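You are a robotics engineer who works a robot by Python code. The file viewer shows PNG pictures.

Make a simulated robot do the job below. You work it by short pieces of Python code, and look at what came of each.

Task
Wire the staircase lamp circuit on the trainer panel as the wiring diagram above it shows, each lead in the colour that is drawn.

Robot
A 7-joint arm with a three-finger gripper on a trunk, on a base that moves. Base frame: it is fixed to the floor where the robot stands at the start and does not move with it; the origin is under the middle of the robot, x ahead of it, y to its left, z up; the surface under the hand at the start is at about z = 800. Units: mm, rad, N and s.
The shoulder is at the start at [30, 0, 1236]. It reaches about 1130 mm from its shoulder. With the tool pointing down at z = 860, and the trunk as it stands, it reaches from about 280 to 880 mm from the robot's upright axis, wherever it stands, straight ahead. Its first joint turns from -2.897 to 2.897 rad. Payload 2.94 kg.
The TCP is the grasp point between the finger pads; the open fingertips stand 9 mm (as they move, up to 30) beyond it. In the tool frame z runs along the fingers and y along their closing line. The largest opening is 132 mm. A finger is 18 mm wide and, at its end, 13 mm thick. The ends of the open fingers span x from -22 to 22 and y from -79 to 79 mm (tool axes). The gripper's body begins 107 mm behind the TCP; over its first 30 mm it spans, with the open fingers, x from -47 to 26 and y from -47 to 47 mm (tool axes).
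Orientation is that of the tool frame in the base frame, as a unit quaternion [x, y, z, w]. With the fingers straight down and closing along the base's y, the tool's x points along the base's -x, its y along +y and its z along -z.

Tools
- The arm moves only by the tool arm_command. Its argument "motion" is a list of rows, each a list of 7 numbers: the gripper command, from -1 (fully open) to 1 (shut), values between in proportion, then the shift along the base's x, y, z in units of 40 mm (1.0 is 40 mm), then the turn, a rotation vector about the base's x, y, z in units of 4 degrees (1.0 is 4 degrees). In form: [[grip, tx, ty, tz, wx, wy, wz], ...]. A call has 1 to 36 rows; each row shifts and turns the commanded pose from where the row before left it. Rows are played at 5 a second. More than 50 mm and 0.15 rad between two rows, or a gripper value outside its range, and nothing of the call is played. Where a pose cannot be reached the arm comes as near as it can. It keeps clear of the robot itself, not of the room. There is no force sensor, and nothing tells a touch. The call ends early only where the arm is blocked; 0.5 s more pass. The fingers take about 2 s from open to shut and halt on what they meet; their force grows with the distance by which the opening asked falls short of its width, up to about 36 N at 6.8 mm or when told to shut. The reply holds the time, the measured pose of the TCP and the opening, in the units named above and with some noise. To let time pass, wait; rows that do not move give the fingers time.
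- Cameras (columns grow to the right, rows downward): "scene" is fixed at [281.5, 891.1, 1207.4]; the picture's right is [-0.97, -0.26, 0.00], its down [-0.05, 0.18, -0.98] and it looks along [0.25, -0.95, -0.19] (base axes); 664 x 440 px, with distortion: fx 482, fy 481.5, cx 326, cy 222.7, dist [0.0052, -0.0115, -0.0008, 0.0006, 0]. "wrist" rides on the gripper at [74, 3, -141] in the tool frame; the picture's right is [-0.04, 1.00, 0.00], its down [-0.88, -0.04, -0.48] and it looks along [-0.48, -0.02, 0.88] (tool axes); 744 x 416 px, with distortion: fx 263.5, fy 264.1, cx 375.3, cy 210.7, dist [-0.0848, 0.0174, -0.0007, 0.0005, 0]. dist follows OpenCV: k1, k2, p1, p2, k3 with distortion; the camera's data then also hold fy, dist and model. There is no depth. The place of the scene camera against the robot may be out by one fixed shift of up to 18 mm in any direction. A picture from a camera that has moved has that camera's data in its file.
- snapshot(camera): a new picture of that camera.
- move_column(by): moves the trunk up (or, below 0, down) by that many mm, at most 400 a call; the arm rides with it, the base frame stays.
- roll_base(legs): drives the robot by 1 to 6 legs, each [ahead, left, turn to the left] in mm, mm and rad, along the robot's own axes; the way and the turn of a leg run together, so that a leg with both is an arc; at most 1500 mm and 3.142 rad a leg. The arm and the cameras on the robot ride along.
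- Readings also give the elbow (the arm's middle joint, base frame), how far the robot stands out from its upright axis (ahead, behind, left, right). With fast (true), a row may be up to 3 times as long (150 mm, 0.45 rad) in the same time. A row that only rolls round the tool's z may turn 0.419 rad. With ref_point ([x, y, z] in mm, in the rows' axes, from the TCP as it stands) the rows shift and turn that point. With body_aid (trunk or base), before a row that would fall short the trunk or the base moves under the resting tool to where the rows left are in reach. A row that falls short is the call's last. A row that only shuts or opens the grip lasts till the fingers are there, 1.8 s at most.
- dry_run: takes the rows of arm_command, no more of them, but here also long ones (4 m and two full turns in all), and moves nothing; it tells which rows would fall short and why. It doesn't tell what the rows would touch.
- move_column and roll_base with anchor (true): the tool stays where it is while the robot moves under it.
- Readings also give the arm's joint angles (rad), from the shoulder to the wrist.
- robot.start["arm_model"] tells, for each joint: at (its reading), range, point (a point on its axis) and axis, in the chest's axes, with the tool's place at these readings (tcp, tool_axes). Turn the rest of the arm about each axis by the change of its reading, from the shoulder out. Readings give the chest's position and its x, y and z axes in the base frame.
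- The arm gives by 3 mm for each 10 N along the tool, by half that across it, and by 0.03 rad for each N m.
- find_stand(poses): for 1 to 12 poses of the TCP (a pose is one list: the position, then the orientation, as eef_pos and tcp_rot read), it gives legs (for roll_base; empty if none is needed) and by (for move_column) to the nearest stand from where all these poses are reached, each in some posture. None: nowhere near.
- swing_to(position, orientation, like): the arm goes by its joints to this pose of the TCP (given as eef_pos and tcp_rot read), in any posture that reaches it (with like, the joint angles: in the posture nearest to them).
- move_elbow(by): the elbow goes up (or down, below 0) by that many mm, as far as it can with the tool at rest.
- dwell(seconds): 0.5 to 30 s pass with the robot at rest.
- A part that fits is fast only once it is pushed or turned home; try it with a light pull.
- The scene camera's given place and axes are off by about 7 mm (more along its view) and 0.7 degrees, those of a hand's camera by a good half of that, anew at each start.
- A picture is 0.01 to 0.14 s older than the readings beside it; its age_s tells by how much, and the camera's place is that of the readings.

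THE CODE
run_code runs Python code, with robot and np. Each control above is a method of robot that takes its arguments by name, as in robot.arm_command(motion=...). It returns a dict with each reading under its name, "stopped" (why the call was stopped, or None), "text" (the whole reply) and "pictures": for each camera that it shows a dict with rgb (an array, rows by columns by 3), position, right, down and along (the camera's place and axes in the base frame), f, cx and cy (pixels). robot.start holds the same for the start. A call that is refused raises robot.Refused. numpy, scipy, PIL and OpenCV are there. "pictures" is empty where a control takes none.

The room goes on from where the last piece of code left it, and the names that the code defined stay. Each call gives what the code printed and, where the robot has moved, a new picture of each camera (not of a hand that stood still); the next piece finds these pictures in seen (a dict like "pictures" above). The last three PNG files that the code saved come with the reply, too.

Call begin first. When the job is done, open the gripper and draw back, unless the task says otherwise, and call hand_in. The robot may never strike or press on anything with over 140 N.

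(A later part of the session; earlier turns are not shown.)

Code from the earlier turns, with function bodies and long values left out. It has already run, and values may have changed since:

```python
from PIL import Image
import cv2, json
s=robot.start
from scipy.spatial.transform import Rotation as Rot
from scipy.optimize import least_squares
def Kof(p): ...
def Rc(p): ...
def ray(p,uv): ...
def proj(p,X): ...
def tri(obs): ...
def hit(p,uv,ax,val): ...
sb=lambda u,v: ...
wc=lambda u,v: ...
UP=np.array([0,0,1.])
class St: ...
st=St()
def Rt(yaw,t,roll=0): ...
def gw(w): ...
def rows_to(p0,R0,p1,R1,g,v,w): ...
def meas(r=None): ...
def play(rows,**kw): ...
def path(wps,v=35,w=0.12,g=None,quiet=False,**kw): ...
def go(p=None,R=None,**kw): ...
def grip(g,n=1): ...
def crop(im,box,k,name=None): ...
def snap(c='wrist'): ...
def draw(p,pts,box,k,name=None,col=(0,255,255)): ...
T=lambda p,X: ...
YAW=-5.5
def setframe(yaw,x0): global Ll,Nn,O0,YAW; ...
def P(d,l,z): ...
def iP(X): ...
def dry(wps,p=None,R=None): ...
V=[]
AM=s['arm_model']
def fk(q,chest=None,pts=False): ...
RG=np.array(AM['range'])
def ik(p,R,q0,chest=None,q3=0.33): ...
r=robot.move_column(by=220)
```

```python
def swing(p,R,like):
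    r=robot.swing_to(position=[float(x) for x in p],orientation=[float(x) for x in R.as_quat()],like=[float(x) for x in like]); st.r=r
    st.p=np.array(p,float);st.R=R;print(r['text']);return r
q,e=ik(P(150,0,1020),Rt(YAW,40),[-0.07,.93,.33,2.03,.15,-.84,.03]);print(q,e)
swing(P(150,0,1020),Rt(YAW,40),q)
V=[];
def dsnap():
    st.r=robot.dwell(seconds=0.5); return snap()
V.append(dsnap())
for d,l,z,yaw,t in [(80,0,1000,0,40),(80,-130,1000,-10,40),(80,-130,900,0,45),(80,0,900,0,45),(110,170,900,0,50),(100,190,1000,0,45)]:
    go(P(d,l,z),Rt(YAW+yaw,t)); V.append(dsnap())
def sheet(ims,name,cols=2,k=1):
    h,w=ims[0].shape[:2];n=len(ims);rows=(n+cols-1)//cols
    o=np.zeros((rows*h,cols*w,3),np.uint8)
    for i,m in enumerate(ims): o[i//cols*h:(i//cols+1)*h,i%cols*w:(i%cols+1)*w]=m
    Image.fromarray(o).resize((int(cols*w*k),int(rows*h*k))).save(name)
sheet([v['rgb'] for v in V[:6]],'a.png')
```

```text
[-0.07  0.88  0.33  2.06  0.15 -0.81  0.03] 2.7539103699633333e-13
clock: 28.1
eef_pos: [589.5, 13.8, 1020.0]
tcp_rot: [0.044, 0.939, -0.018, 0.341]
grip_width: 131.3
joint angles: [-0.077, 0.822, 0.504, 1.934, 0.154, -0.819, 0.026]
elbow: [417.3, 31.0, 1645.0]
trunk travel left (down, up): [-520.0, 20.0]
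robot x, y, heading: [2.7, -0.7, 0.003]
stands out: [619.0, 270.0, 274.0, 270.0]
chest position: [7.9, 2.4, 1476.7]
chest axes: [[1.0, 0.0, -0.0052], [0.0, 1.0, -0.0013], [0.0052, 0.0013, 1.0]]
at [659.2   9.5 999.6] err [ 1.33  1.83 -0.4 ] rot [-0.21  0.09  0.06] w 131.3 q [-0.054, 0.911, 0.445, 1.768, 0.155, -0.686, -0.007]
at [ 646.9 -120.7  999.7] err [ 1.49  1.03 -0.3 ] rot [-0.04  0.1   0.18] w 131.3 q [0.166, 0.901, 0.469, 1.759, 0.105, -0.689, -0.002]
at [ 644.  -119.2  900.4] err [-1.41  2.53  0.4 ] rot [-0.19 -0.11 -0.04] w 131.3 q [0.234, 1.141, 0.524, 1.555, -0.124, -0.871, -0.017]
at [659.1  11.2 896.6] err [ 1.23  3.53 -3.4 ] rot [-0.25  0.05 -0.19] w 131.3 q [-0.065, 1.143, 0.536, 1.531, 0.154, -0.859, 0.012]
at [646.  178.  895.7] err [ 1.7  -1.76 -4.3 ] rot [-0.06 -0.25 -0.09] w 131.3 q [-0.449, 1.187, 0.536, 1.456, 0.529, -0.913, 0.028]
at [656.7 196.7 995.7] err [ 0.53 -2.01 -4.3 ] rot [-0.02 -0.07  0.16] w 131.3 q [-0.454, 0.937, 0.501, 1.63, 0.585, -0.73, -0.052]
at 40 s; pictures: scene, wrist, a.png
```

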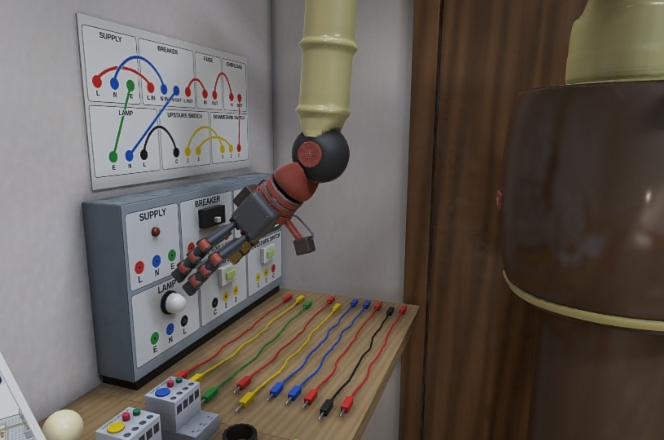

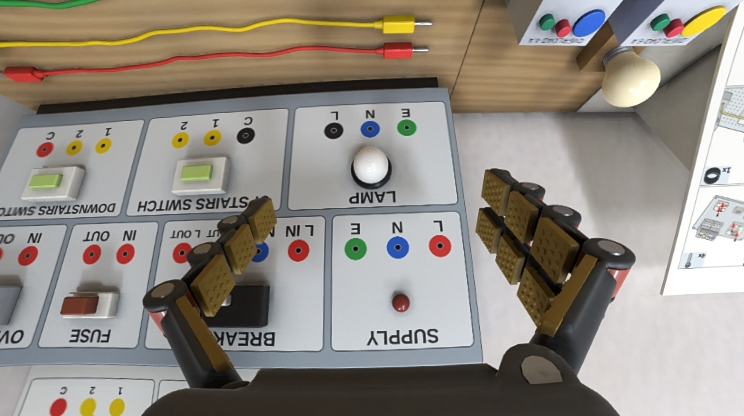

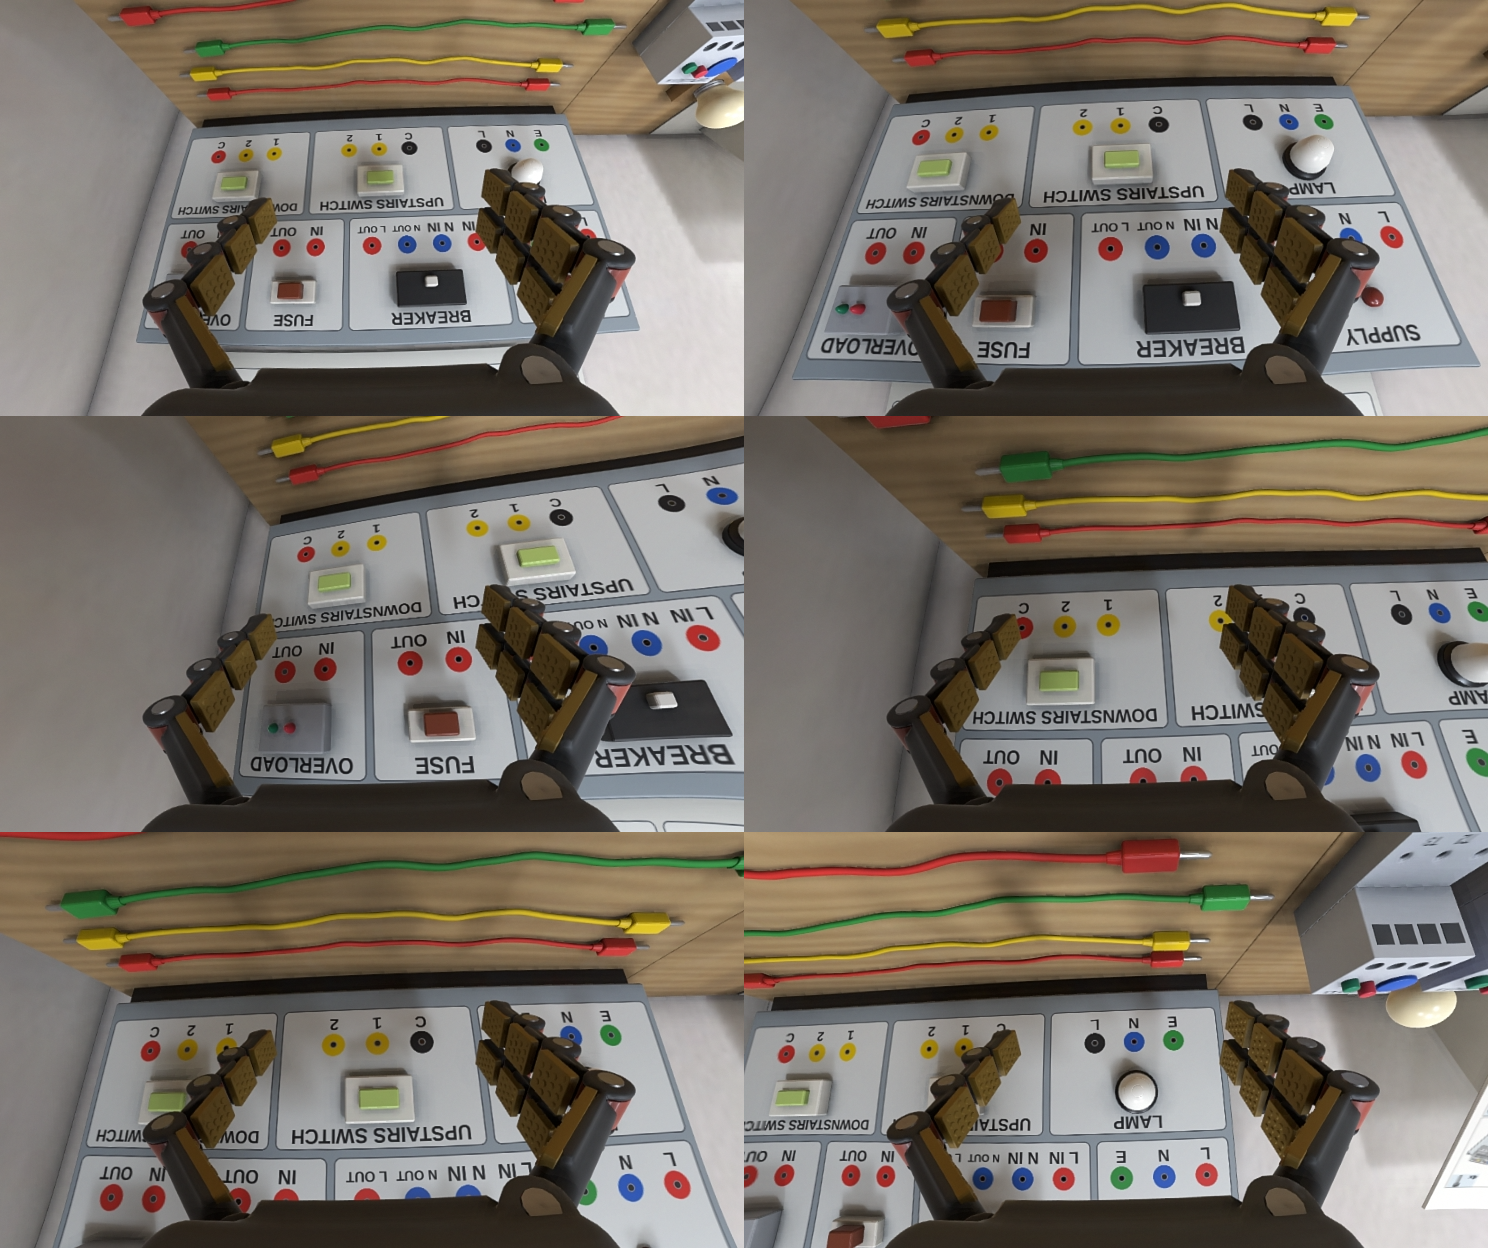

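```python
for d,l,z,yaw,t,ro in [(110,120,1040,25,45,0),(110,130,1020,0,50,25),(110,-40,1020,0,50,-25),(90,-120,1020,-25,45,0),(170,0,930,0,50,0)]:
    go(P(d,l,z),Rt(YAW+yaw,t,ro)); V.append(dsnap())
def rect(p,l0,l1,z0,z1,res=0.5,d=0):
    ls=np.arange(l0,l1,-res);zs=np.arange(z0,z1,-res)
    Lg,Zg=np.meshgrid(ls,zs)
    X=O0-d*Nn+Lg[...,None]*Ll+Zg[...,None]*UP
    uv=proj(p,X.reshape(-1,3)).reshape(*Lg.shape,2).astype(np.float32)
    return cv2.remap(p['rgb'],uv[...,0],uv[...,1],cv2.INTER_CUBIC)
sheet([rect(V[i],300,-300,1110,790,0.5) for i in (1,11)],'a.png',cols=1)
```

```text
at [ 638.3  128.3 1039.3] err [-1.21 -1.69 -0.7 ] rot [0.02 0.26 0.22] w 131.3 q [-0.147, 0.771, 0.578, 1.78, -0.201, -0.775, 0.005]
at [ 640.2  140.9 1019. ] err [-0.27  0.96 -1.  ] rot [-0.12 -0.05  0.18] w 131.3 q [-0.216, 0.864, 0.644, 1.717, -0.026, -1.037, 0.543]
at [ 624.9  -30.9 1016.5] err [ 0.73 -1.63 -3.5 ] rot [0.14 0.25 0.14] w 131.3 q [-0.148, 0.881, 0.623, 1.742, 0.541, -1.037, -0.475]
at [ 636.8 -112.4 1017. ] err [ 0.39 -1.58 -3.  ] rot [0.04 0.04 0.15] w 131.3 q [0.038, 0.817, 0.602, 1.709, 0.496, -0.777, -0.003]
at [568.5  14.9 931.1] err [ 0.22 -1.39  1.1 ] rot [ 0.09 -0.21 -0.14] w 131.3 q [-0.106, 0.986, 0.785, 1.632, 0.171, -1.136, 0.063]
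at 53 s; pictures: scene, wrist, a.png
```

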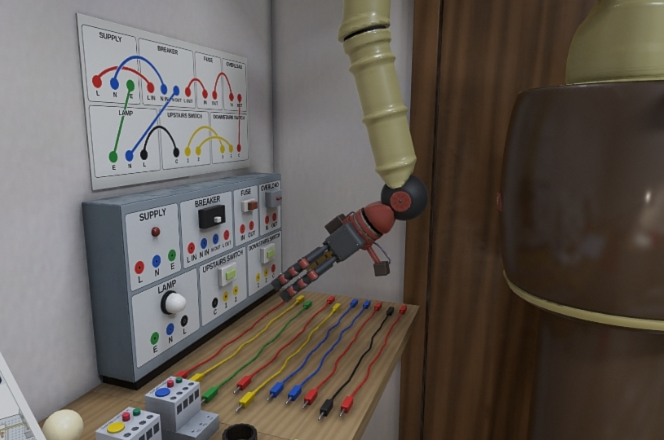

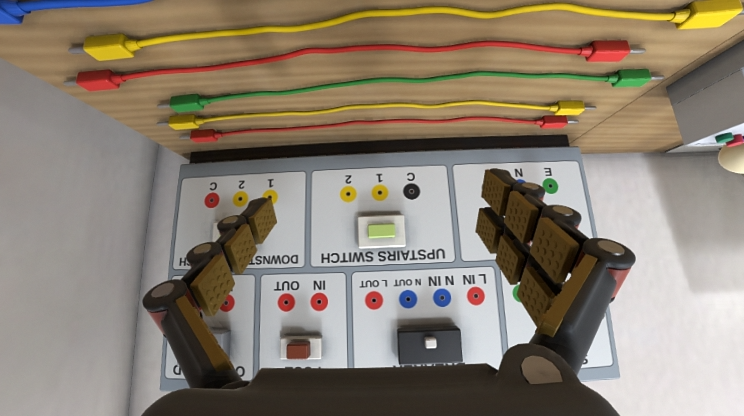

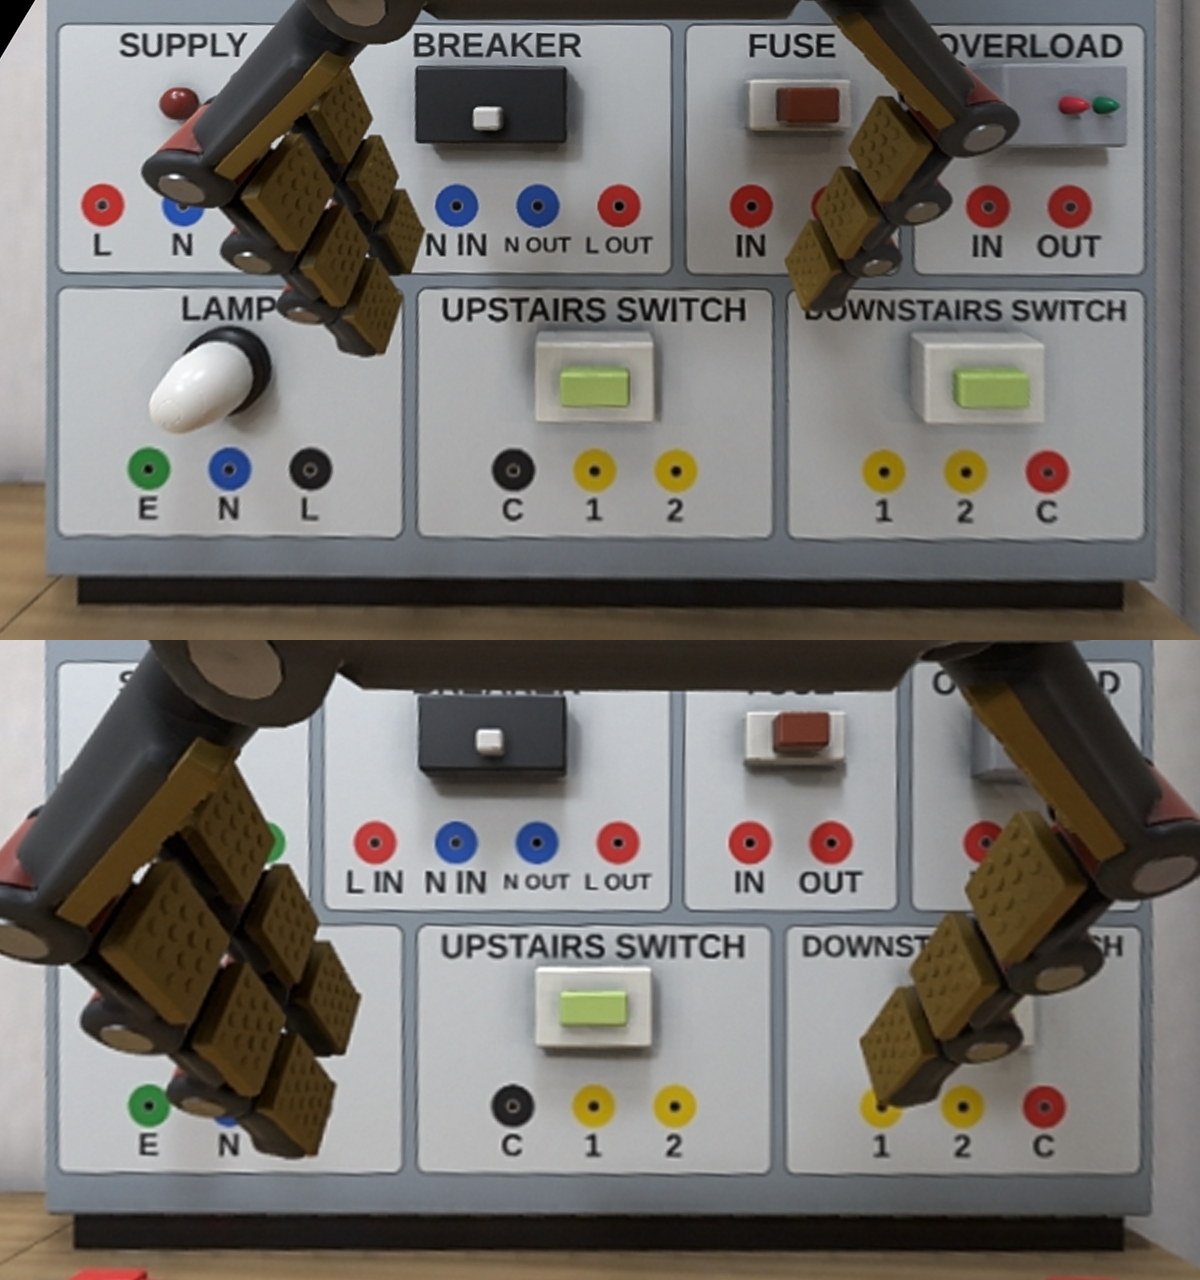

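```python
from scipy.ndimage import map_coordinates, gaussian_filter, gaussian_filter1d
SK0=dict(sL=249,sN=208.5,sE=168,bLin=112.5,bNin=72,bNout=31,bLout=-9.5,fIn=-75.5,fOut=-116,oIn=-194,oOut=-235)
SK={k:P(0,v,1007.5) for k,v in SK0.items()}
SK.update({k:P(0,v,875.5) for k,v in dict(lE=226,lN=185.5,lL=145,uC=43.5,u1=3,u2=-38,d1=-142,d2=-182.5,dC=-223.5).items()})
def samp(p,X):
    uv=proj(p,X.reshape(-1,3));im=p['rgb']
    o=np.stack([map_coordinates(im[...,c].astype(float),[uv[:,1],uv[:,0]],order=1,mode='nearest') for c in range(3)],-1)
    return o.reshape(*X.shape[:-1],3)
def fitdisc(p,X0,r0=10.8,minfrac=0.85,rng=5):
    if (X0-p['position'])@p['along']<40: return None
    u=proj(p,X0)
    if not(15<u[0]<729 and 15<u[1]<360): return None
    c=np.zeros(2);th=np.linspace(0,2*np.pi,60,endpoint=False);E=np.c_[np.cos(th),np.sin(th)]
    for it,w in enumerate((rng,3,1.8,1.8)):
        rs=np.arange(r0-w,r0+w,0.1)
        q=c+E[:,None,:]*rs[None,:,None]
        I=samp(p,X0+q[...,:1]*Ll+q[...,1:]*UP).min(-1)
        g=gaussian_filter1d(I,4,axis=1,order=1,mode='nearest');j=g.argmax(1);gm=g.max(1)
        pts=c+E*rs[j][:,None];ok=(gm>0.35*np.median(gm))&(j>0)&(j<len(rs)-1)
        if ok.sum()<12: return None
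        o=least_squares(lambda x:np.r_[np.linalg.norm(pts[ok]-x[:2],axis=1)-x[2],0.5*(x[2]-r0)],[*c,r0],loss='cauchy',f_scale=0.3);c=o.x[:2]
    fr=(np.abs(o.fun[:-1])<0.5).sum()/60
    if fr<minfrac or abs(o.x[2]-r0)>0.8 or np.median(gm)<1.0: return None
    return proj(p,X0+c[0]*Ll+c[1]*UP),o.x[2],fr,c
OBS=[]
for i,v in enumerate(V):
    n=[]
    for k,X in SK.items():
        f=fitdisc(v,X)
        if f: OBS.append((i,k,f[0])); n.append(f'{k}{f[3].round(1)}')
    print(i,len(n),' '.join(n[:6]))
# nominal hand-eye from each picture
for v in V[:4]:
    print(v['tR'].inv().apply(v['position']-v['tp']),np.degrees((v['tR'].inv()*Rot.from_matrix(Rc(v))).as_rotvec()))
```

```text
0 14 bNin[-0.4 -1. ] bNout[ 0.2 -0.9] bLout[ 0.2 -0.8] fIn[ 0.5 -0.8] fOut[ 0.4 -0.9] lE[-1.1 -0.4]
1 16 sL[-0.2  0.2] bNin[-0.1 -0.1] bNout[ 0.3 -0.2] bLout[ 0.2 -0.2] fIn[ 0.1 -0.4] oIn[ 0.2 -0.6]
2 14 bLin[ 1.7 -2.1] bNin[ 1.6 -2.2] fIn[ 1.4 -2.5] fOut[ 1.  -2.6] oIn[ 1.3 -2.7] oOut[ 1.3 -2.8]
3 6 bLin[3.  1.4] bNin[2.7 1.5] lN[3.4 0.6] lL[3.1 0.5] d1[1.9 0.2] d2[1.4 0.2]
4 8 sL[-1.5  1.1] sN[-1.4  1. ] lE[-1.7  1.3] uC[-1.3  0.8] u1[-1.4  0.7] u2[-1.1  0.5]
5 16 sL[-3.7  1.2] sN[-3.5  1.2] sE[-3.4  1.3] bLin[-3.5  1.4] bNin[-3.5  1.4] bNout[-3.   1.5]
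6 16 sL[-2.7 -0.7] sN[-2.7 -0.7] sE[-2.7 -0.6] bLin[-3.1 -0.6] fIn[-3.2 -0.5] fOut[-3.4 -0.5]
7 16 sL[-0.  -1.2] sN[-0.2 -1.2] sE[-0.3 -1.2] bLin[-0.7 -1.4] bNin[-0.8 -1.3] bNout[-0.7 -1.4]
8 17 sL[-2.4  0.5] sN[-2.2  0.5] sE[-2.   0.3] bLin[-2.1  0.4] bNin[-2.1  0.3] bNout[-1.5  0.2]
9 16 sL[ 2.1 -0.7] bNout[ 1.8 -0.9] bLout[ 1.6 -1. ] fIn[ 1.6 -1.1] fOut[ 1.5 -1.1] oIn[ 2.1 -1.3]
10 11 bNin[ 1.2 -1.1] bNout[ 1.3 -1.2] fOut[-0.3 -1.3] oIn[-0.3 -1.4] oOut[-0.4 -1.5] uC[ 0.9 -2.2]
11 12 bLin[0.1 1.3] bNin[0.1 1.3] bNout[0.6 1.2] bLout[0.7 1.2] fIn[0.8 1.3] fOut[0.7 1.3]
[  73.75    2.78 -140.35] [-21.81 -22.9   90.28]
[  72.96    4.37 -141.52] [-21.76 -22.9   90.42]
[  75.86    3.56 -140.  ] [-21.94 -23.01  90.43]
[  74.63    3.45 -141.1 ] [-21.82 -23.06  90.35]
at 53 s; pictures: none, as the robot has not moved
```

```python
ps=[robot.snapshot(camera='wrist')['pictures']['wrist']['position'] for _ in range(6)];print(np.array(ps))
rs=[robot.dwell(seconds=0.5) for _ in range(6)];print(np.array([r['eef_pos']+list(np.degrees((Rot.from_quat(r['tcp_rot'])*st.R.inv()).as_rotvec())) for r in rs]))
HEt=np.mean([v['tR'].inv().apply(v['position']-v['tp']) for v in V],0);HER=Rot.concatenate([v['tR'].inv()*Rot.from_matrix(Rc(v)) for v in V]).mean()
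print(HEt,HER.as_matrix().T)
names=list(SK)
def withpose(p,c,R):
    q=dict(p);M=R.as_matrix();q.update(position=np.array(c),right=M[:,0],down=M[:,1],along=M[:,2]);return q
def toolfromcam(v):
    R=Rot.from_matrix(Rc(v))*HER.inv();return v['position']-R.apply(HEt),R
def BA(V,OBS):
    nv=len(V);lz0=np.array([iP(SK[k])[1:] for k in names])
    tc=[toolfromcam(v) for v in V]
    def un(x):
        ht=HEt+x[:3];hR=HER*Rot.from_rotvec(x[3:6]/100)
        Rp=Rot.from_rotvec(UP*x[7]/100+Ll*x[8]/100);lz=lz0+x[9:49].reshape(20,2)
        X=O0+x[6]*Nn+930*UP+Rp.apply(lz[:,:1]*Ll+(lz[:,1:]-930)*UP)
        return ht,hR,X,x[49:].reshape(nv,6)
    def f(x):
        ht,hR,X,dv=un(x);res=[x[:3]/4,x[3:6]/0.8];cams=[]
        for i,v in enumerate(V):
            p=v['tp']+dv[i,:3];R=Rot.from_rotvec(dv[i,3:]/100)*v['tR']
            res+=[dv[i,:3]/1.0,dv[i,3:]/0.25,(p-tc[i][0])/1.0,(R*tc[i][1].inv()).as_rotvec()*100/0.25]
            c=withpose(v,p+R.apply(ht),R*hR);ob=[o for o in OBS if o[0]==i]
            if ob: res.append(((proj(c,X[[names.index(o[1]) for o in ob]])-np.array([o[2] for o in ob]))/0.12).ravel())
        return np.concatenate(res)
    o=least_squares(f,np.zeros(49+6*nv),loss='soft_l1',f_scale=2)
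    return o,un(o.x)
o,(ht,hR,X,dv)=BA(V,OBS)
cov=np.linalg.inv(o.jac.T@o.jac)
print('rms',np.sqrt(np.mean(o.fun**2)),o.x[:9],'sd',np.sqrt(np.diag(cov))[:9]);print(dv)
for k,x in zip(names,X):print(k,iP(x))
```

```text
[[414.6  36.3 966.7]
 [414.6  36.3 966.7]
 [414.6  36.3 966.7]
 [414.6  36.3 966.7]
 [414.6  36.3 966.7]
 [414.6  36.3 966.7]]
[[568.7   16.9  932.3    0.2   -0.22  -0.09]
 [568.7   16.9  932.4    0.2   -0.22  -0.09]
 [568.6   16.9  932.4    0.2   -0.22  -0.09]
 [568.6   16.9  932.4    0.2   -0.22  -0.09]
 [568.6   16.9  932.4    0.2   -0.22  -0.09]
 [568.6   16.9  932.4    0.2   -0.22  -0.09]]
[  73.76    3.36 -141.26] [[-0.04  1.    0.  ]
 [-0.88 -0.04 -0.48]
 [-0.48 -0.02  0.88]]
rms 0.3384063324984613 [ 1.69  0.08  1.18  0.   -0.43 -0.05 -4.73 -0.66 -0.05] sd [1.1  0.89 1.16 0.18 0.18 0.16 1.26 0.18 0.19]
[[ 0.03 -0.5  -0.92 -0.09  0.12 -0.05]
 [-0.06  0.42 -0.28 -0.08  0.09 -0.07]
 [-0.47  0.41 -0.56 -0.06 -0.08 -0.03]
 [ 0.19 -0.03 -0.36 -0.22 -0.08 -0.24]
 [ 0.19  1.02 -0.02  0.09 -0.05  0.2 ]
 [ 0.74 -0.21 -0.45  0.03 -0.14  0.05]
 [ 0.26 -0.08  0.74  0.02 -0.04  0.15]
 [-0.82 -0.14  0.41  0.23  0.08  0.13]
 [ 0.49  0.31  0.88  0.01  0.17 -0.27]
 [-0.77 -0.32  1.06  0.09  0.09  0.11]
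 [-0.64 -0.53  0.44  0.05 -0.04  0.2 ]
 [ 0.42 -0.29 -0.15 -0.09  0.14 -0.17]]
sL [   3.15  244.37 1005.26]
sN [   3.42  204.42 1005.3 ]
sE [   3.68  164.48 1005.35]
bLin [   4.05  109.54 1005.43]
bNin [   4.31   69.59 1005.5 ]
bNout [   4.58   29.65 1005.52]
bLout [   4.84  -10.31 1005.6 ]
fIn [   5.27  -75.2  1005.65]
fOut [   5.53 -115.14 1005.69]
oIn [   6.04 -191.03 1005.76]
oOut [   6.3  -230.93 1005.76]
lE [  3.24 221.17 875.35]
lN [  3.51 181.23 875.47]
lL [  3.77 141.27 875.51]
uC [  4.43  41.38 875.62]
u1 [  4.7    1.43 875.66]
u2 [  4.96 -38.54 875.68]
d1 [   5.63 -140.33  875.79]
d2 [   5.9  -180.31  875.85]
dC [   6.16 -220.21  875.89]
at 56 s; pictures: scene, wrist
```

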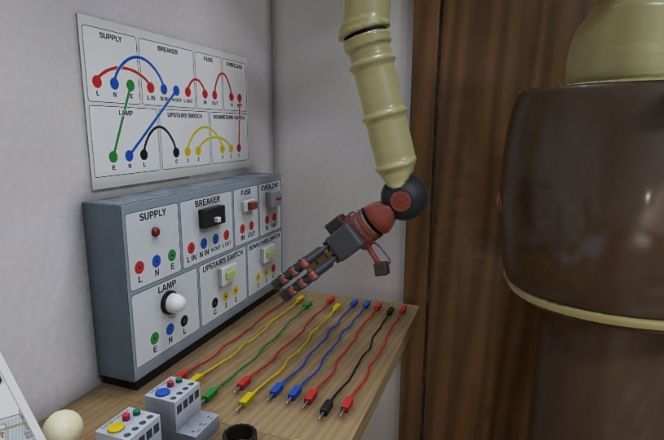

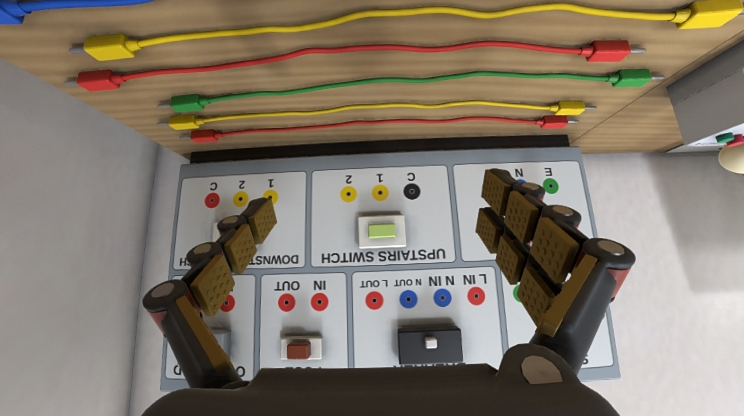

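```python
CT,CR=ht.copy(),hR
setframe(-5.5+np.degrees(o.x[7]/100),737.5+o.x[6]/np.cos(np.radians(5.5)))
print(YAW,O0)
for k,x in zip(names,X):
    q=iP(x); SK[k]=P(0,q[1]*40/39.95,1005.6 if q[2]>950 else 875.6)
print({k:iP(v).round(1).tolist() for k,v in SK.items()})
def cal(v):
    # picture with the calibrated hand-eye, tool pose = mean of both readings
    a,Ra=toolfromcam(v);p=(a+v['tp'])/2;R=Rot.concatenate([Ra,v['tR']]).mean()
    q=withpose(v,p+R.apply(CT),R*CR);q['tp'],q['tR']=p,R;return q
VC=[]
for i,v in enumerate(V):
    p=v['tp']+dv[i,:3];R=Rot.from_rotvec(dv[i,3:]/100)*v['tR'];q=withpose(v,p+R.apply(CT),R*CR);q['tp'],q['tR']=p,R;VC.append(q)
def grid(p,box,k,name=None,step=10,pts=(),lines=()):
    x0,y0,x1,y1=[int(b) for b in box];o=np.array(crop(p['rgb'],(x0,y0,x1,y1),k))
    f=lambda u:tuple(int(round(c*16)) for c in ((np.array(u)-[x0,y0]+.5)*k-.5))
    if step:
        for x in range(-(-x0//step)*step,x1,step):
            c=int((x-x0+.5)*k);cv2.line(o,(c,0),(c,7),(255,255,255),1)
            if x%(2*step)==0: cv2.putText(o,str(x),(c-12,19),0,.4,(255,255,255),1)
        for y in range(-(-y0//step)*step,y1,step):
            c=int((y-y0+.5)*k);cv2.line(o,(0,c),(7,c),(255,255,255),1)
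            if y%(2*step)==0: cv2.putText(o,str(y),(9,c+4),0,.4,(255,255,255),1)
    for X in pts: cv2.circle(o,f(proj(p,X)),32,(0,255,255),-1,cv2.LINE_AA,4)
    for a,b in lines: cv2.line(o,f(proj(p,a)),f(proj(p,b)),(0,255,255),1,cv2.LINE_AA,4)
    if name: Image.fromarray(o).save(name)
    return o
sheet([rect(VC[i],290,-290,1110,800,0.8) for i in (1,2,5,7,6,10)],'a.png',cols=2)
grid(VC[5],(330,0,550,150),6,'b.png');
```

```text
-5.87910578453525 [732.75   0.     0.  ]
{'sL': [0.0, 245.1, 1005.6], 'sN': [-0.0, 205.1, 1005.6], 'sE': [0.0, 165.1, 1005.6], 'bLin': [0.0, 110.1, 1005.6], 'bNin': [-0.0, 70.1, 1005.6], 'bNout': [-0.0, 30.1, 1005.6], 'bLout': [-0.0, -9.9, 1005.6], 'fIn': [0.0, -74.8, 1005.6], 'fOut': [0.0, -114.8, 1005.6], 'oIn': [0.0, -190.8, 1005.6], 'oOut': [0.0, -230.8, 1005.6], 'lE': [0.0, 221.9, 875.6], 'lN': [-0.0, 181.9, 875.6], 'lL': [-0.0, 141.9, 875.6], 'uC': [0.0, 41.9, 875.6], 'u1': [0.0, 1.9, 875.6], 'u2': [-0.0, -38.1, 875.6], 'd1': [0.0, -140.0, 875.6], 'd2': [0.0, -180.1, 875.6], 'dC': [0.0, -220.0, 875.6]}
at 56 s; pictures: a.png, b.png
```

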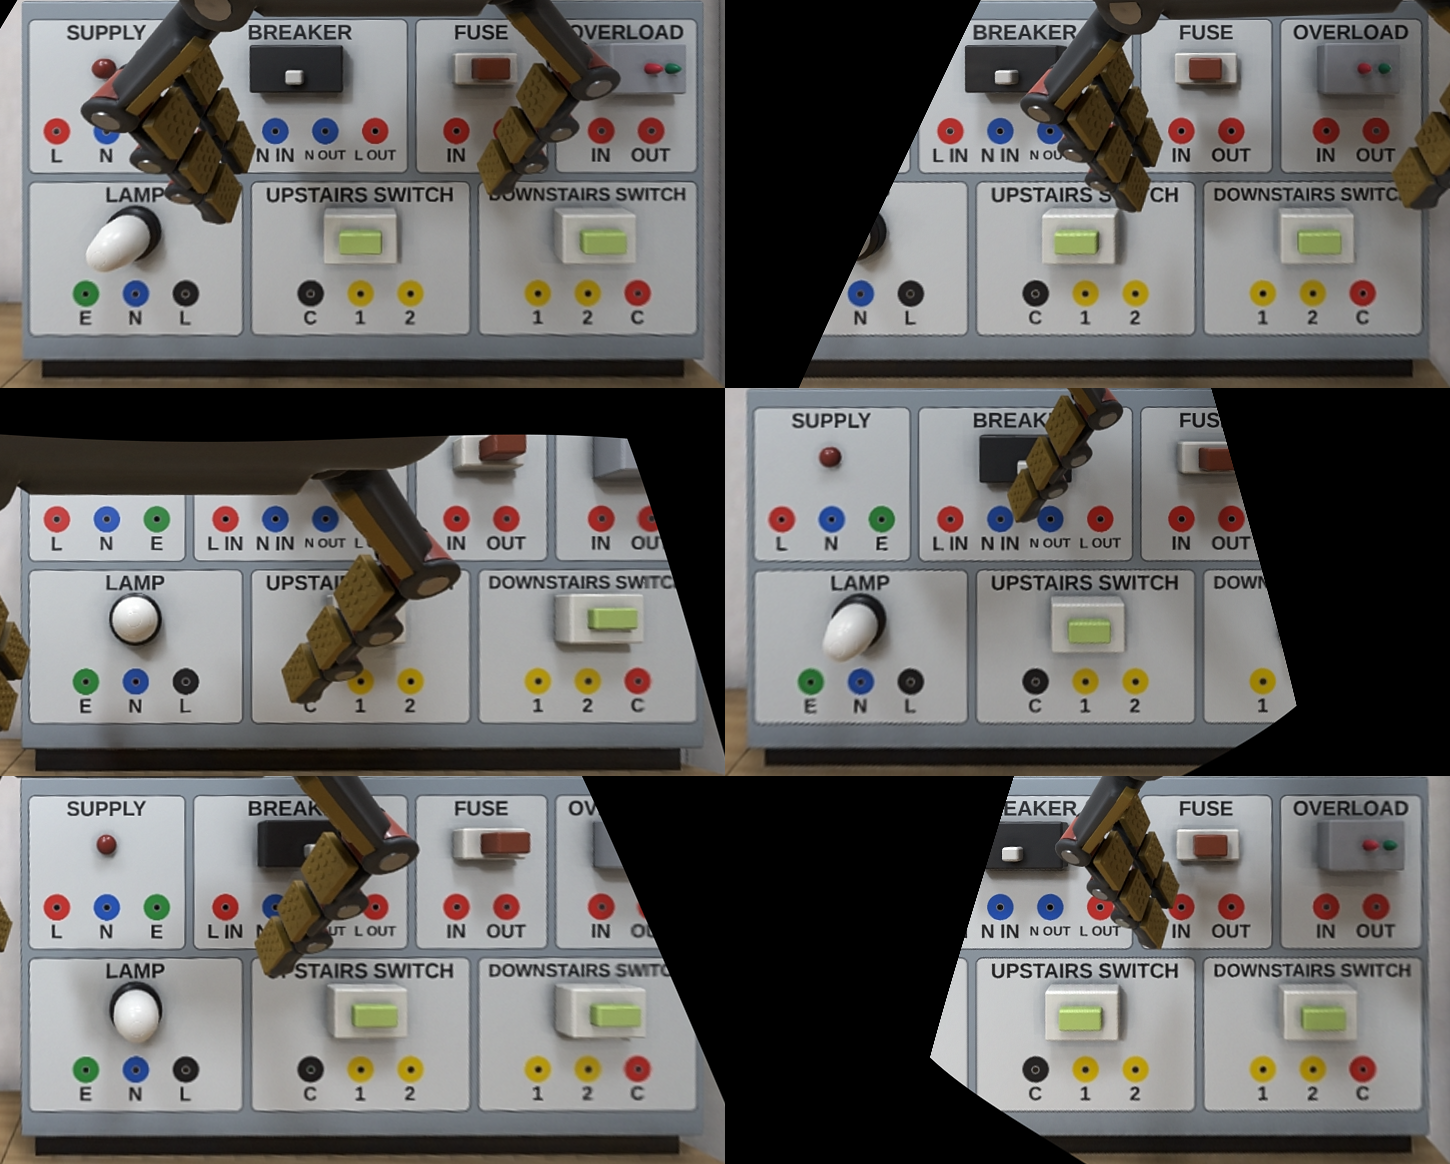

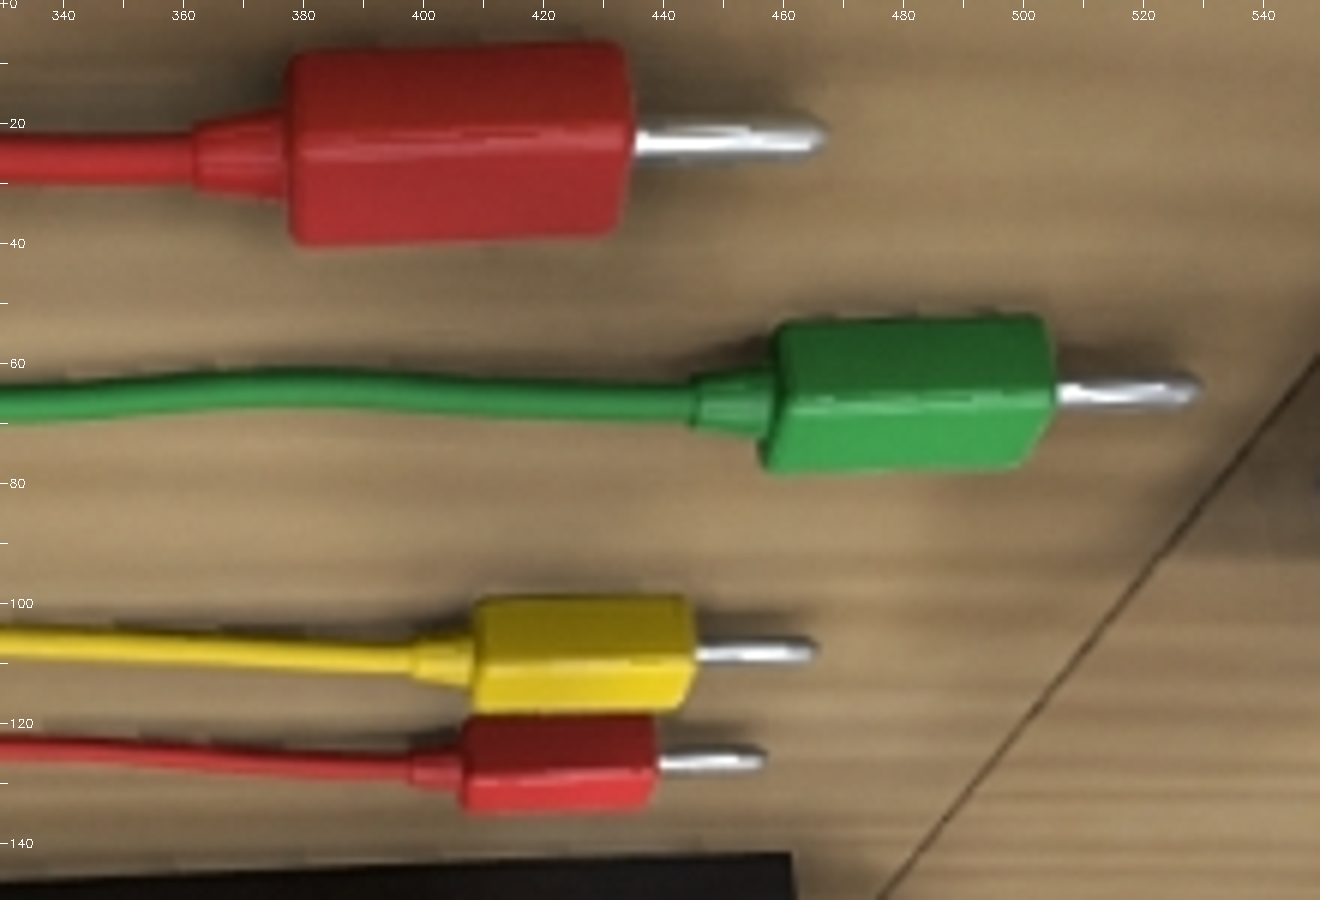

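```python
def rp(i,u,v): return (VC[i],proj(VC[i],P(0,290-u*.8,1110-v*.8)))
for n,ob in dict(rocker=[(1,360,243),(2,351,243),(7,364,243),(6,375,240),(10,354,243)],swBL=[(1,325,262),(6,335,261),(10,320,264)],swBR=[(1,396,262),(6,406,261),(10,392,264)],handle=[(1,294,77),(2,280,77),(10,287,77)],fuse=[(1,492,68),(2,481,68),(6,513,66),(10,486,69)],led=[(1,654,69),(2,640,69),(10,645,69)],lamp=[(1,107,250),(5,135,232),(7,118,250),(6,136,243)],brkBL=[(1,251,92),(2,240,92),(6,263,90)],ovBR=[(1,685,93),(2,672,94),(10,678,94)]).items():
    X_,e=tri([rp(*a) for a in ob]);print(n,iP(X_),e)
grid(VC[6],(340,0,460,70),8,'a.png');grid(VC[3],(200,20,340,140),8,'b.png');grid(VC[4],(30,40,170,160),8,'c.png');
```

```text
rocker [ 14.93   2.12 925.57] [np.float64(0.2), np.float64(0.6), np.float64(0.4), np.float64(0.1), np.float64(0.8)]
swBL [ 10.84  29.19 907.51] [np.float64(0.8), np.float64(0.2), np.float64(0.9)]
swBR [ 10.63 -25.23 907.36] [np.float64(0.6), np.float64(0.1), np.float64(0.6)]
handle [  20.87   49.86 1049.58] [np.float64(0.2), np.float64(0.4), np.float64(0.9)]
fuse [  19.9   -94.85 1055.87] [np.float64(1.2), np.float64(0.7), np.float64(0.8), np.float64(0.2)]
led [  21.41 -209.91 1055.39] [np.float64(0.4), np.float64(0.4), np.float64(0.6)]
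lamp [ 23.22 181.99 926.2 ] [np.float64(1.2), np.float64(1.8), np.float64(0.5), np.float64(1.2)]
brkBL [  13.26   85.02 1037.92] [np.float64(1.3), np.float64(1.5), np.float64(0.6)]
ovBR [  20.43 -233.93 1037.46] [np.float64(0.4), np.float64(0.6), np.float64(0.2)]
at 56 s; pictures: a.png, b.png, c.png
```

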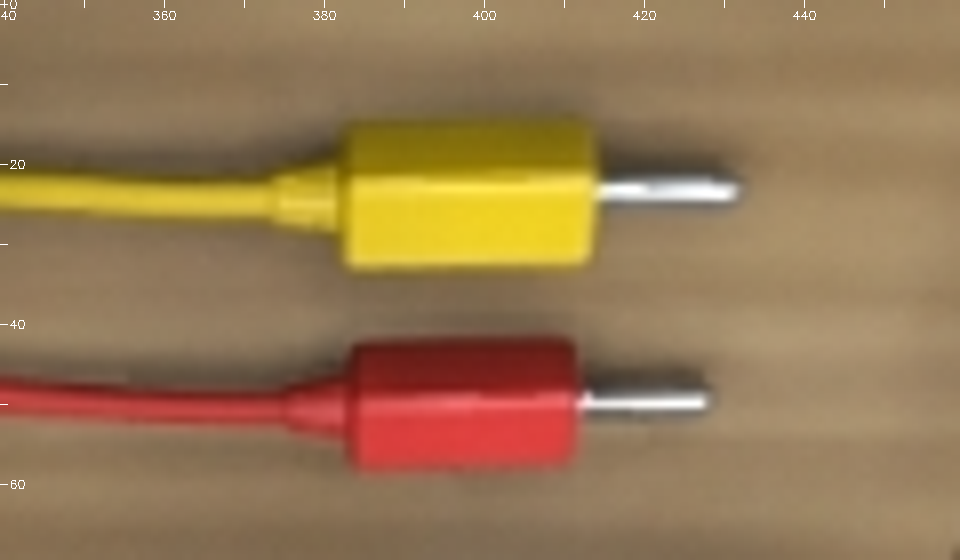

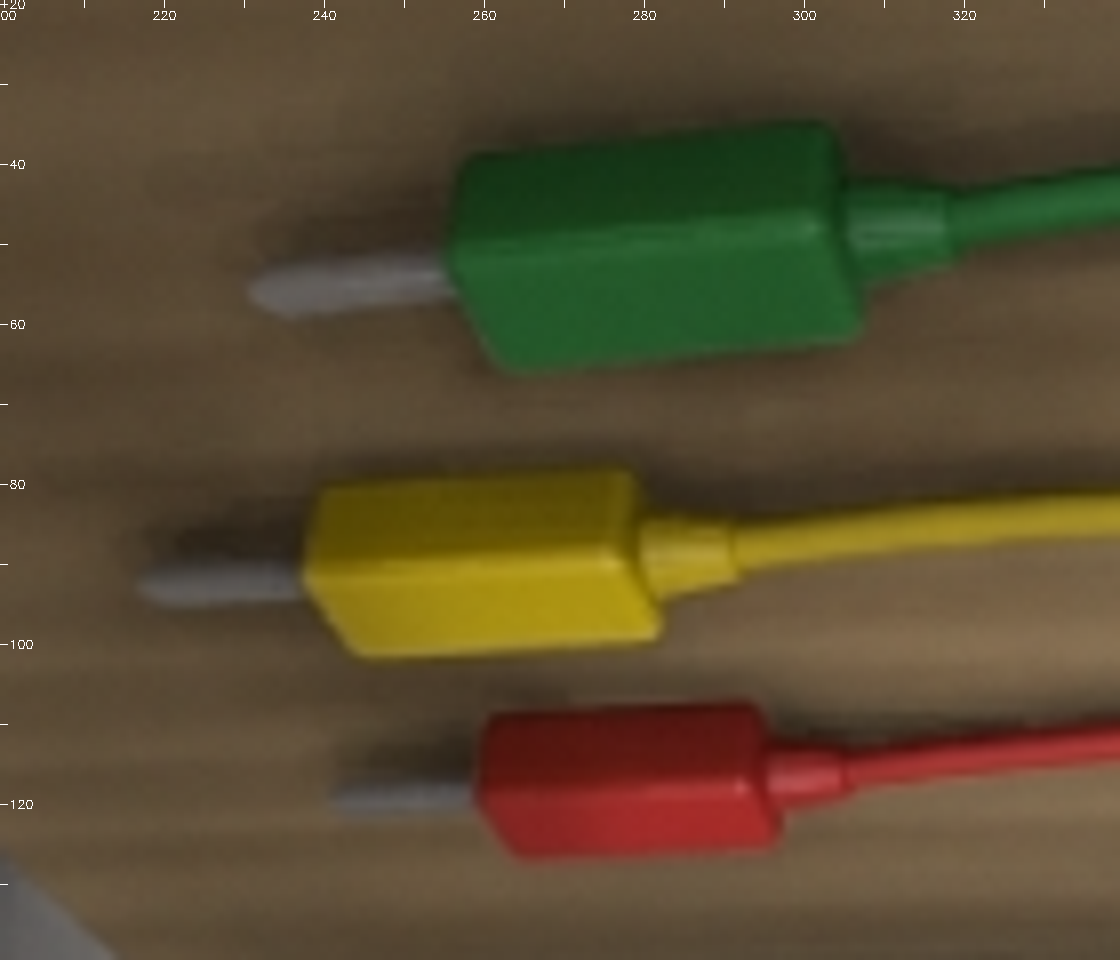

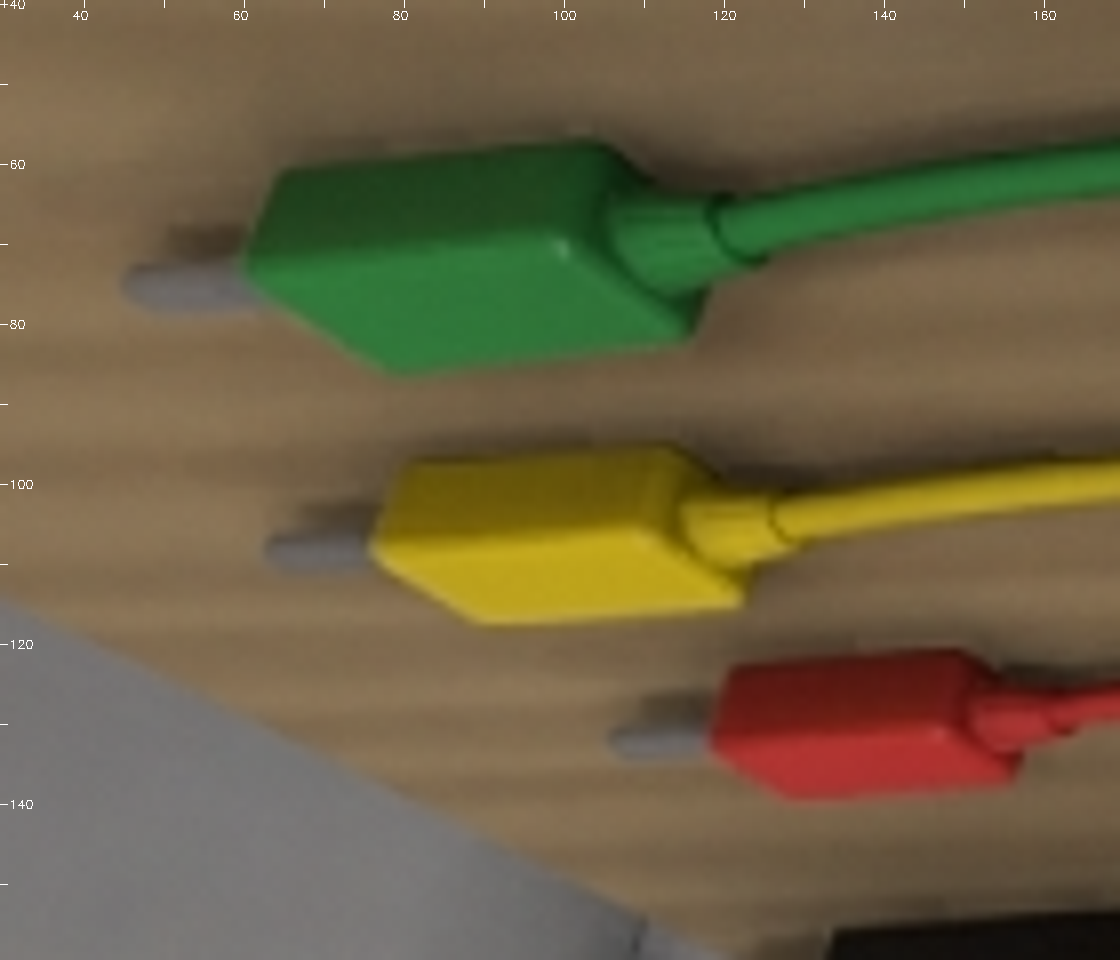

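```python
def cscore(im,col):
    I=im.astype(float);R,G,B=I[...,0],I[...,1],I[...,2];S_=R+G+B+25
    if col=='r': return np.clip(((R-G)/S_-0.13)/0.25,0,1)
    if col=='y': return np.clip(((G-B)/S_-0.14)/0.2,0,1)
    if col=='g': return np.clip(((G-R)/S_+0.04)/0.2,0,1)
    if col=='b': return np.clip(((B-R)/S_+0.08)/0.32,0,1)
    if col=='k': return np.clip((0.14-np.abs(R-B)/S_)/0.1,0,1)*np.clip((130-I.mean(-1))/40,0,1)
DIM=np.array([28.,13,13]);RR=1.3
_sph=np.array([[x,y,z] for x in(-1,0,1) for y in(-1,0,1) for z in(-1,0,1) if (x,y,z)!=(0,0,0)],float);_sph/=np.linalg.norm(_sph,axis=1)[:,None]
_cor=np.array([[x,y,z] for x in(-1,1) for y in(-1,1) for z in(-1,1)],float)
def contour(p,c,R,dim,n=90):
    # returns local corner weights for silhouette points, image normals
    Cw=np.repeat(_cor,len(_sph),0);Sp=np.tile(_sph,(8,1))
    uv=proj(p,c+R.apply(Cw*(dim/2-RR)+Sp*RR));h=cv2.convexHull(uv.astype(np.float32),returnPoints=False).ravel()
    cen=uv.mean(0);per=sum(np.linalg.norm(uv[a]-uv[b]) for a,b in zip(h,np.roll(h,-1)));out=[]
    for a,b in zip(h,np.roll(h,-1)):
        e=uv[b]-uv[a];L=np.linalg.norm(e)
        if (Cw[a]==Cw[b]).all() or L<2: continue
        nn=np.array([e[1],-e[0]])/L
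        if nn@(uv[a]-cen)<0: nn=-nn
        m=max(2,int(n*L/per))
        for t in (np.arange(m)+.5)/m: out.append(np.r_[Cw[a]*(1-t)+Cw[b]*t,Sp[a]*(1-t)+Sp[b]*t,nn])
    return np.array(out)
def cpts(p,c,R,dim,K): return proj(p,c+R.apply(K[:,:3]*(dim/2-RR)+K[:,3:6]*RR))
def edges(p,sc,c,R,dim,w):
    K=contour(p,c,R,dim);u=cpts(p,c,R,dim,K);ts=np.arange(-w-1.5,w+1.51,0.25)
    q=u[:,None,:]+K[:,None,6:]*ts[None,:,None]
    I=map_coordinates(sc,[q[...,1],q[...,0]],order=1,mode='nearest')
    g=-gaussian_filter1d(I,3,axis=1,order=1,mode='nearest')*4;g[:,:6]=0;g[:,-6:]=0
    j=g.argmax(1);ok=(g.max(1)>0.13)&(j>6)&(j<len(ts)-7)&(u[:,0]>2)&(u[:,0]<741)&(u[:,1]>2)
    return K[ok],(u+K[:,6:]*ts[j][:,None])[ok],ok.mean()
def fitgen(views,col,model,x0,prior=None,ws=(6,4,2.5,2),scs=None):
    # model(x,i)->c,R,dim
    scs=scs or [cscore(v['rgb'],col) for v in views];x=np.array(x0,float)
    for w in ws:
        E=[edges(v,sc,*model(x,i),w) for i,(v,sc) in enumerate(zip(views,scs))]
        def f(x):
            r=[((cpts(v,*model(x,i),K)-e)*K[:,6:]).sum(1) for i,(v,(K,e,_)) in enumerate(zip(views,E)) if len(K)]
            return np.concatenate(r+[prior(x) if prior else []])
        o=least_squares(f,x,loss='cauchy',f_scale=max(0.5,w/4));x=o.x
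    return x,np.sqrt(np.median(o.fun**2))*1.48,[round(e[2],2) for e in E]
Rz=lambda a:Rot.from_rotvec([0,0,np.radians(a)])
def boxlines(c,R,dim=None,pin=17):
    dim=DIM if dim is None else dim
    C=c+R.apply(_cor*dim/2)
    return [(C[i],C[j]) for i in range(8) for j in range(i) if np.abs(_cor[i]-_cor[j]).sum()==2]+[(c+R.apply([dim[0]/2,0,0]),c+R.apply([dim[0]/2+pin,0,0]))]
res={}
for nm,col,i0,uv,yaw,ids in [('yL','y',6,(398,23),90,[0,1,4,5,6,7,8]),('rL','r',6,(397,50),90,[0,1,4,6,7,8]),('gR','g',3,(281,50),-90,[0,3,4,11]),('yR','y',3,(260,90),-90,[0,1,2,3,4,10])]:
    c0=hit(VC[i0],uv,2,802);vs=[VC[i] for i in ids]
    x,e,ok=fitgen(vs,col,lambda x,i:(x[:3],Rz(x[3]),x[4:7]),[*c0,YAW+yaw,*DIM])
    print(nm,iP(x[:3]),x[3]-YAW,x[4:],'bottom',x[2]-x[6]/2,e,ok);res[nm]=x
x=res['gR'];grid(VC[3],(200,20,340,140),8,'b.png',lines=boxlines(x[:3],Rz(x[3]),x[4:]));
```

```text
yL [ 68.65 212.33 806.23] 89.22736549419648 [29.42 11.03 10.58] bottom 800.9382946450867 0.3703166318040588 [np.float64(0.94), np.float64(0.94), np.float64(0.94), np.float64(0.85), np.float64(0.97), np.float64(0.92), np.float64(0.01)]
rL [ 38.81 213.55 806.6 ] 89.4521023666435 [29.38 11.1  11.02] bottom 801.0914828453269 0.012850964996120972 [np.float64(0.96), np.float64(0.95), np.float64(0.96), np.float64(0.91), np.float64(0.95), np.float64(0.92)]
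gR [ 109.27 -181.14  807.4 ] -88.48269104088763 [29.62 11.44 11.64] bottom 801.5786543519757 0.3520356885130775 [np.float64(0.94), np.float64(0.91), np.float64(0.94), np.float64(0.95)]
yR [  77.75 -208.23  806.9 ] -91.71401703877343 [29.55 10.95 10.83] bottom 801.489213745537 0.4159909785852259 [np.float64(0.92), np.float64(0.91), np.float64(0.66), np.float64(0.92), np.float64(0.94), np.float64(0.9)]
at 56 s; pictures: b.png
```

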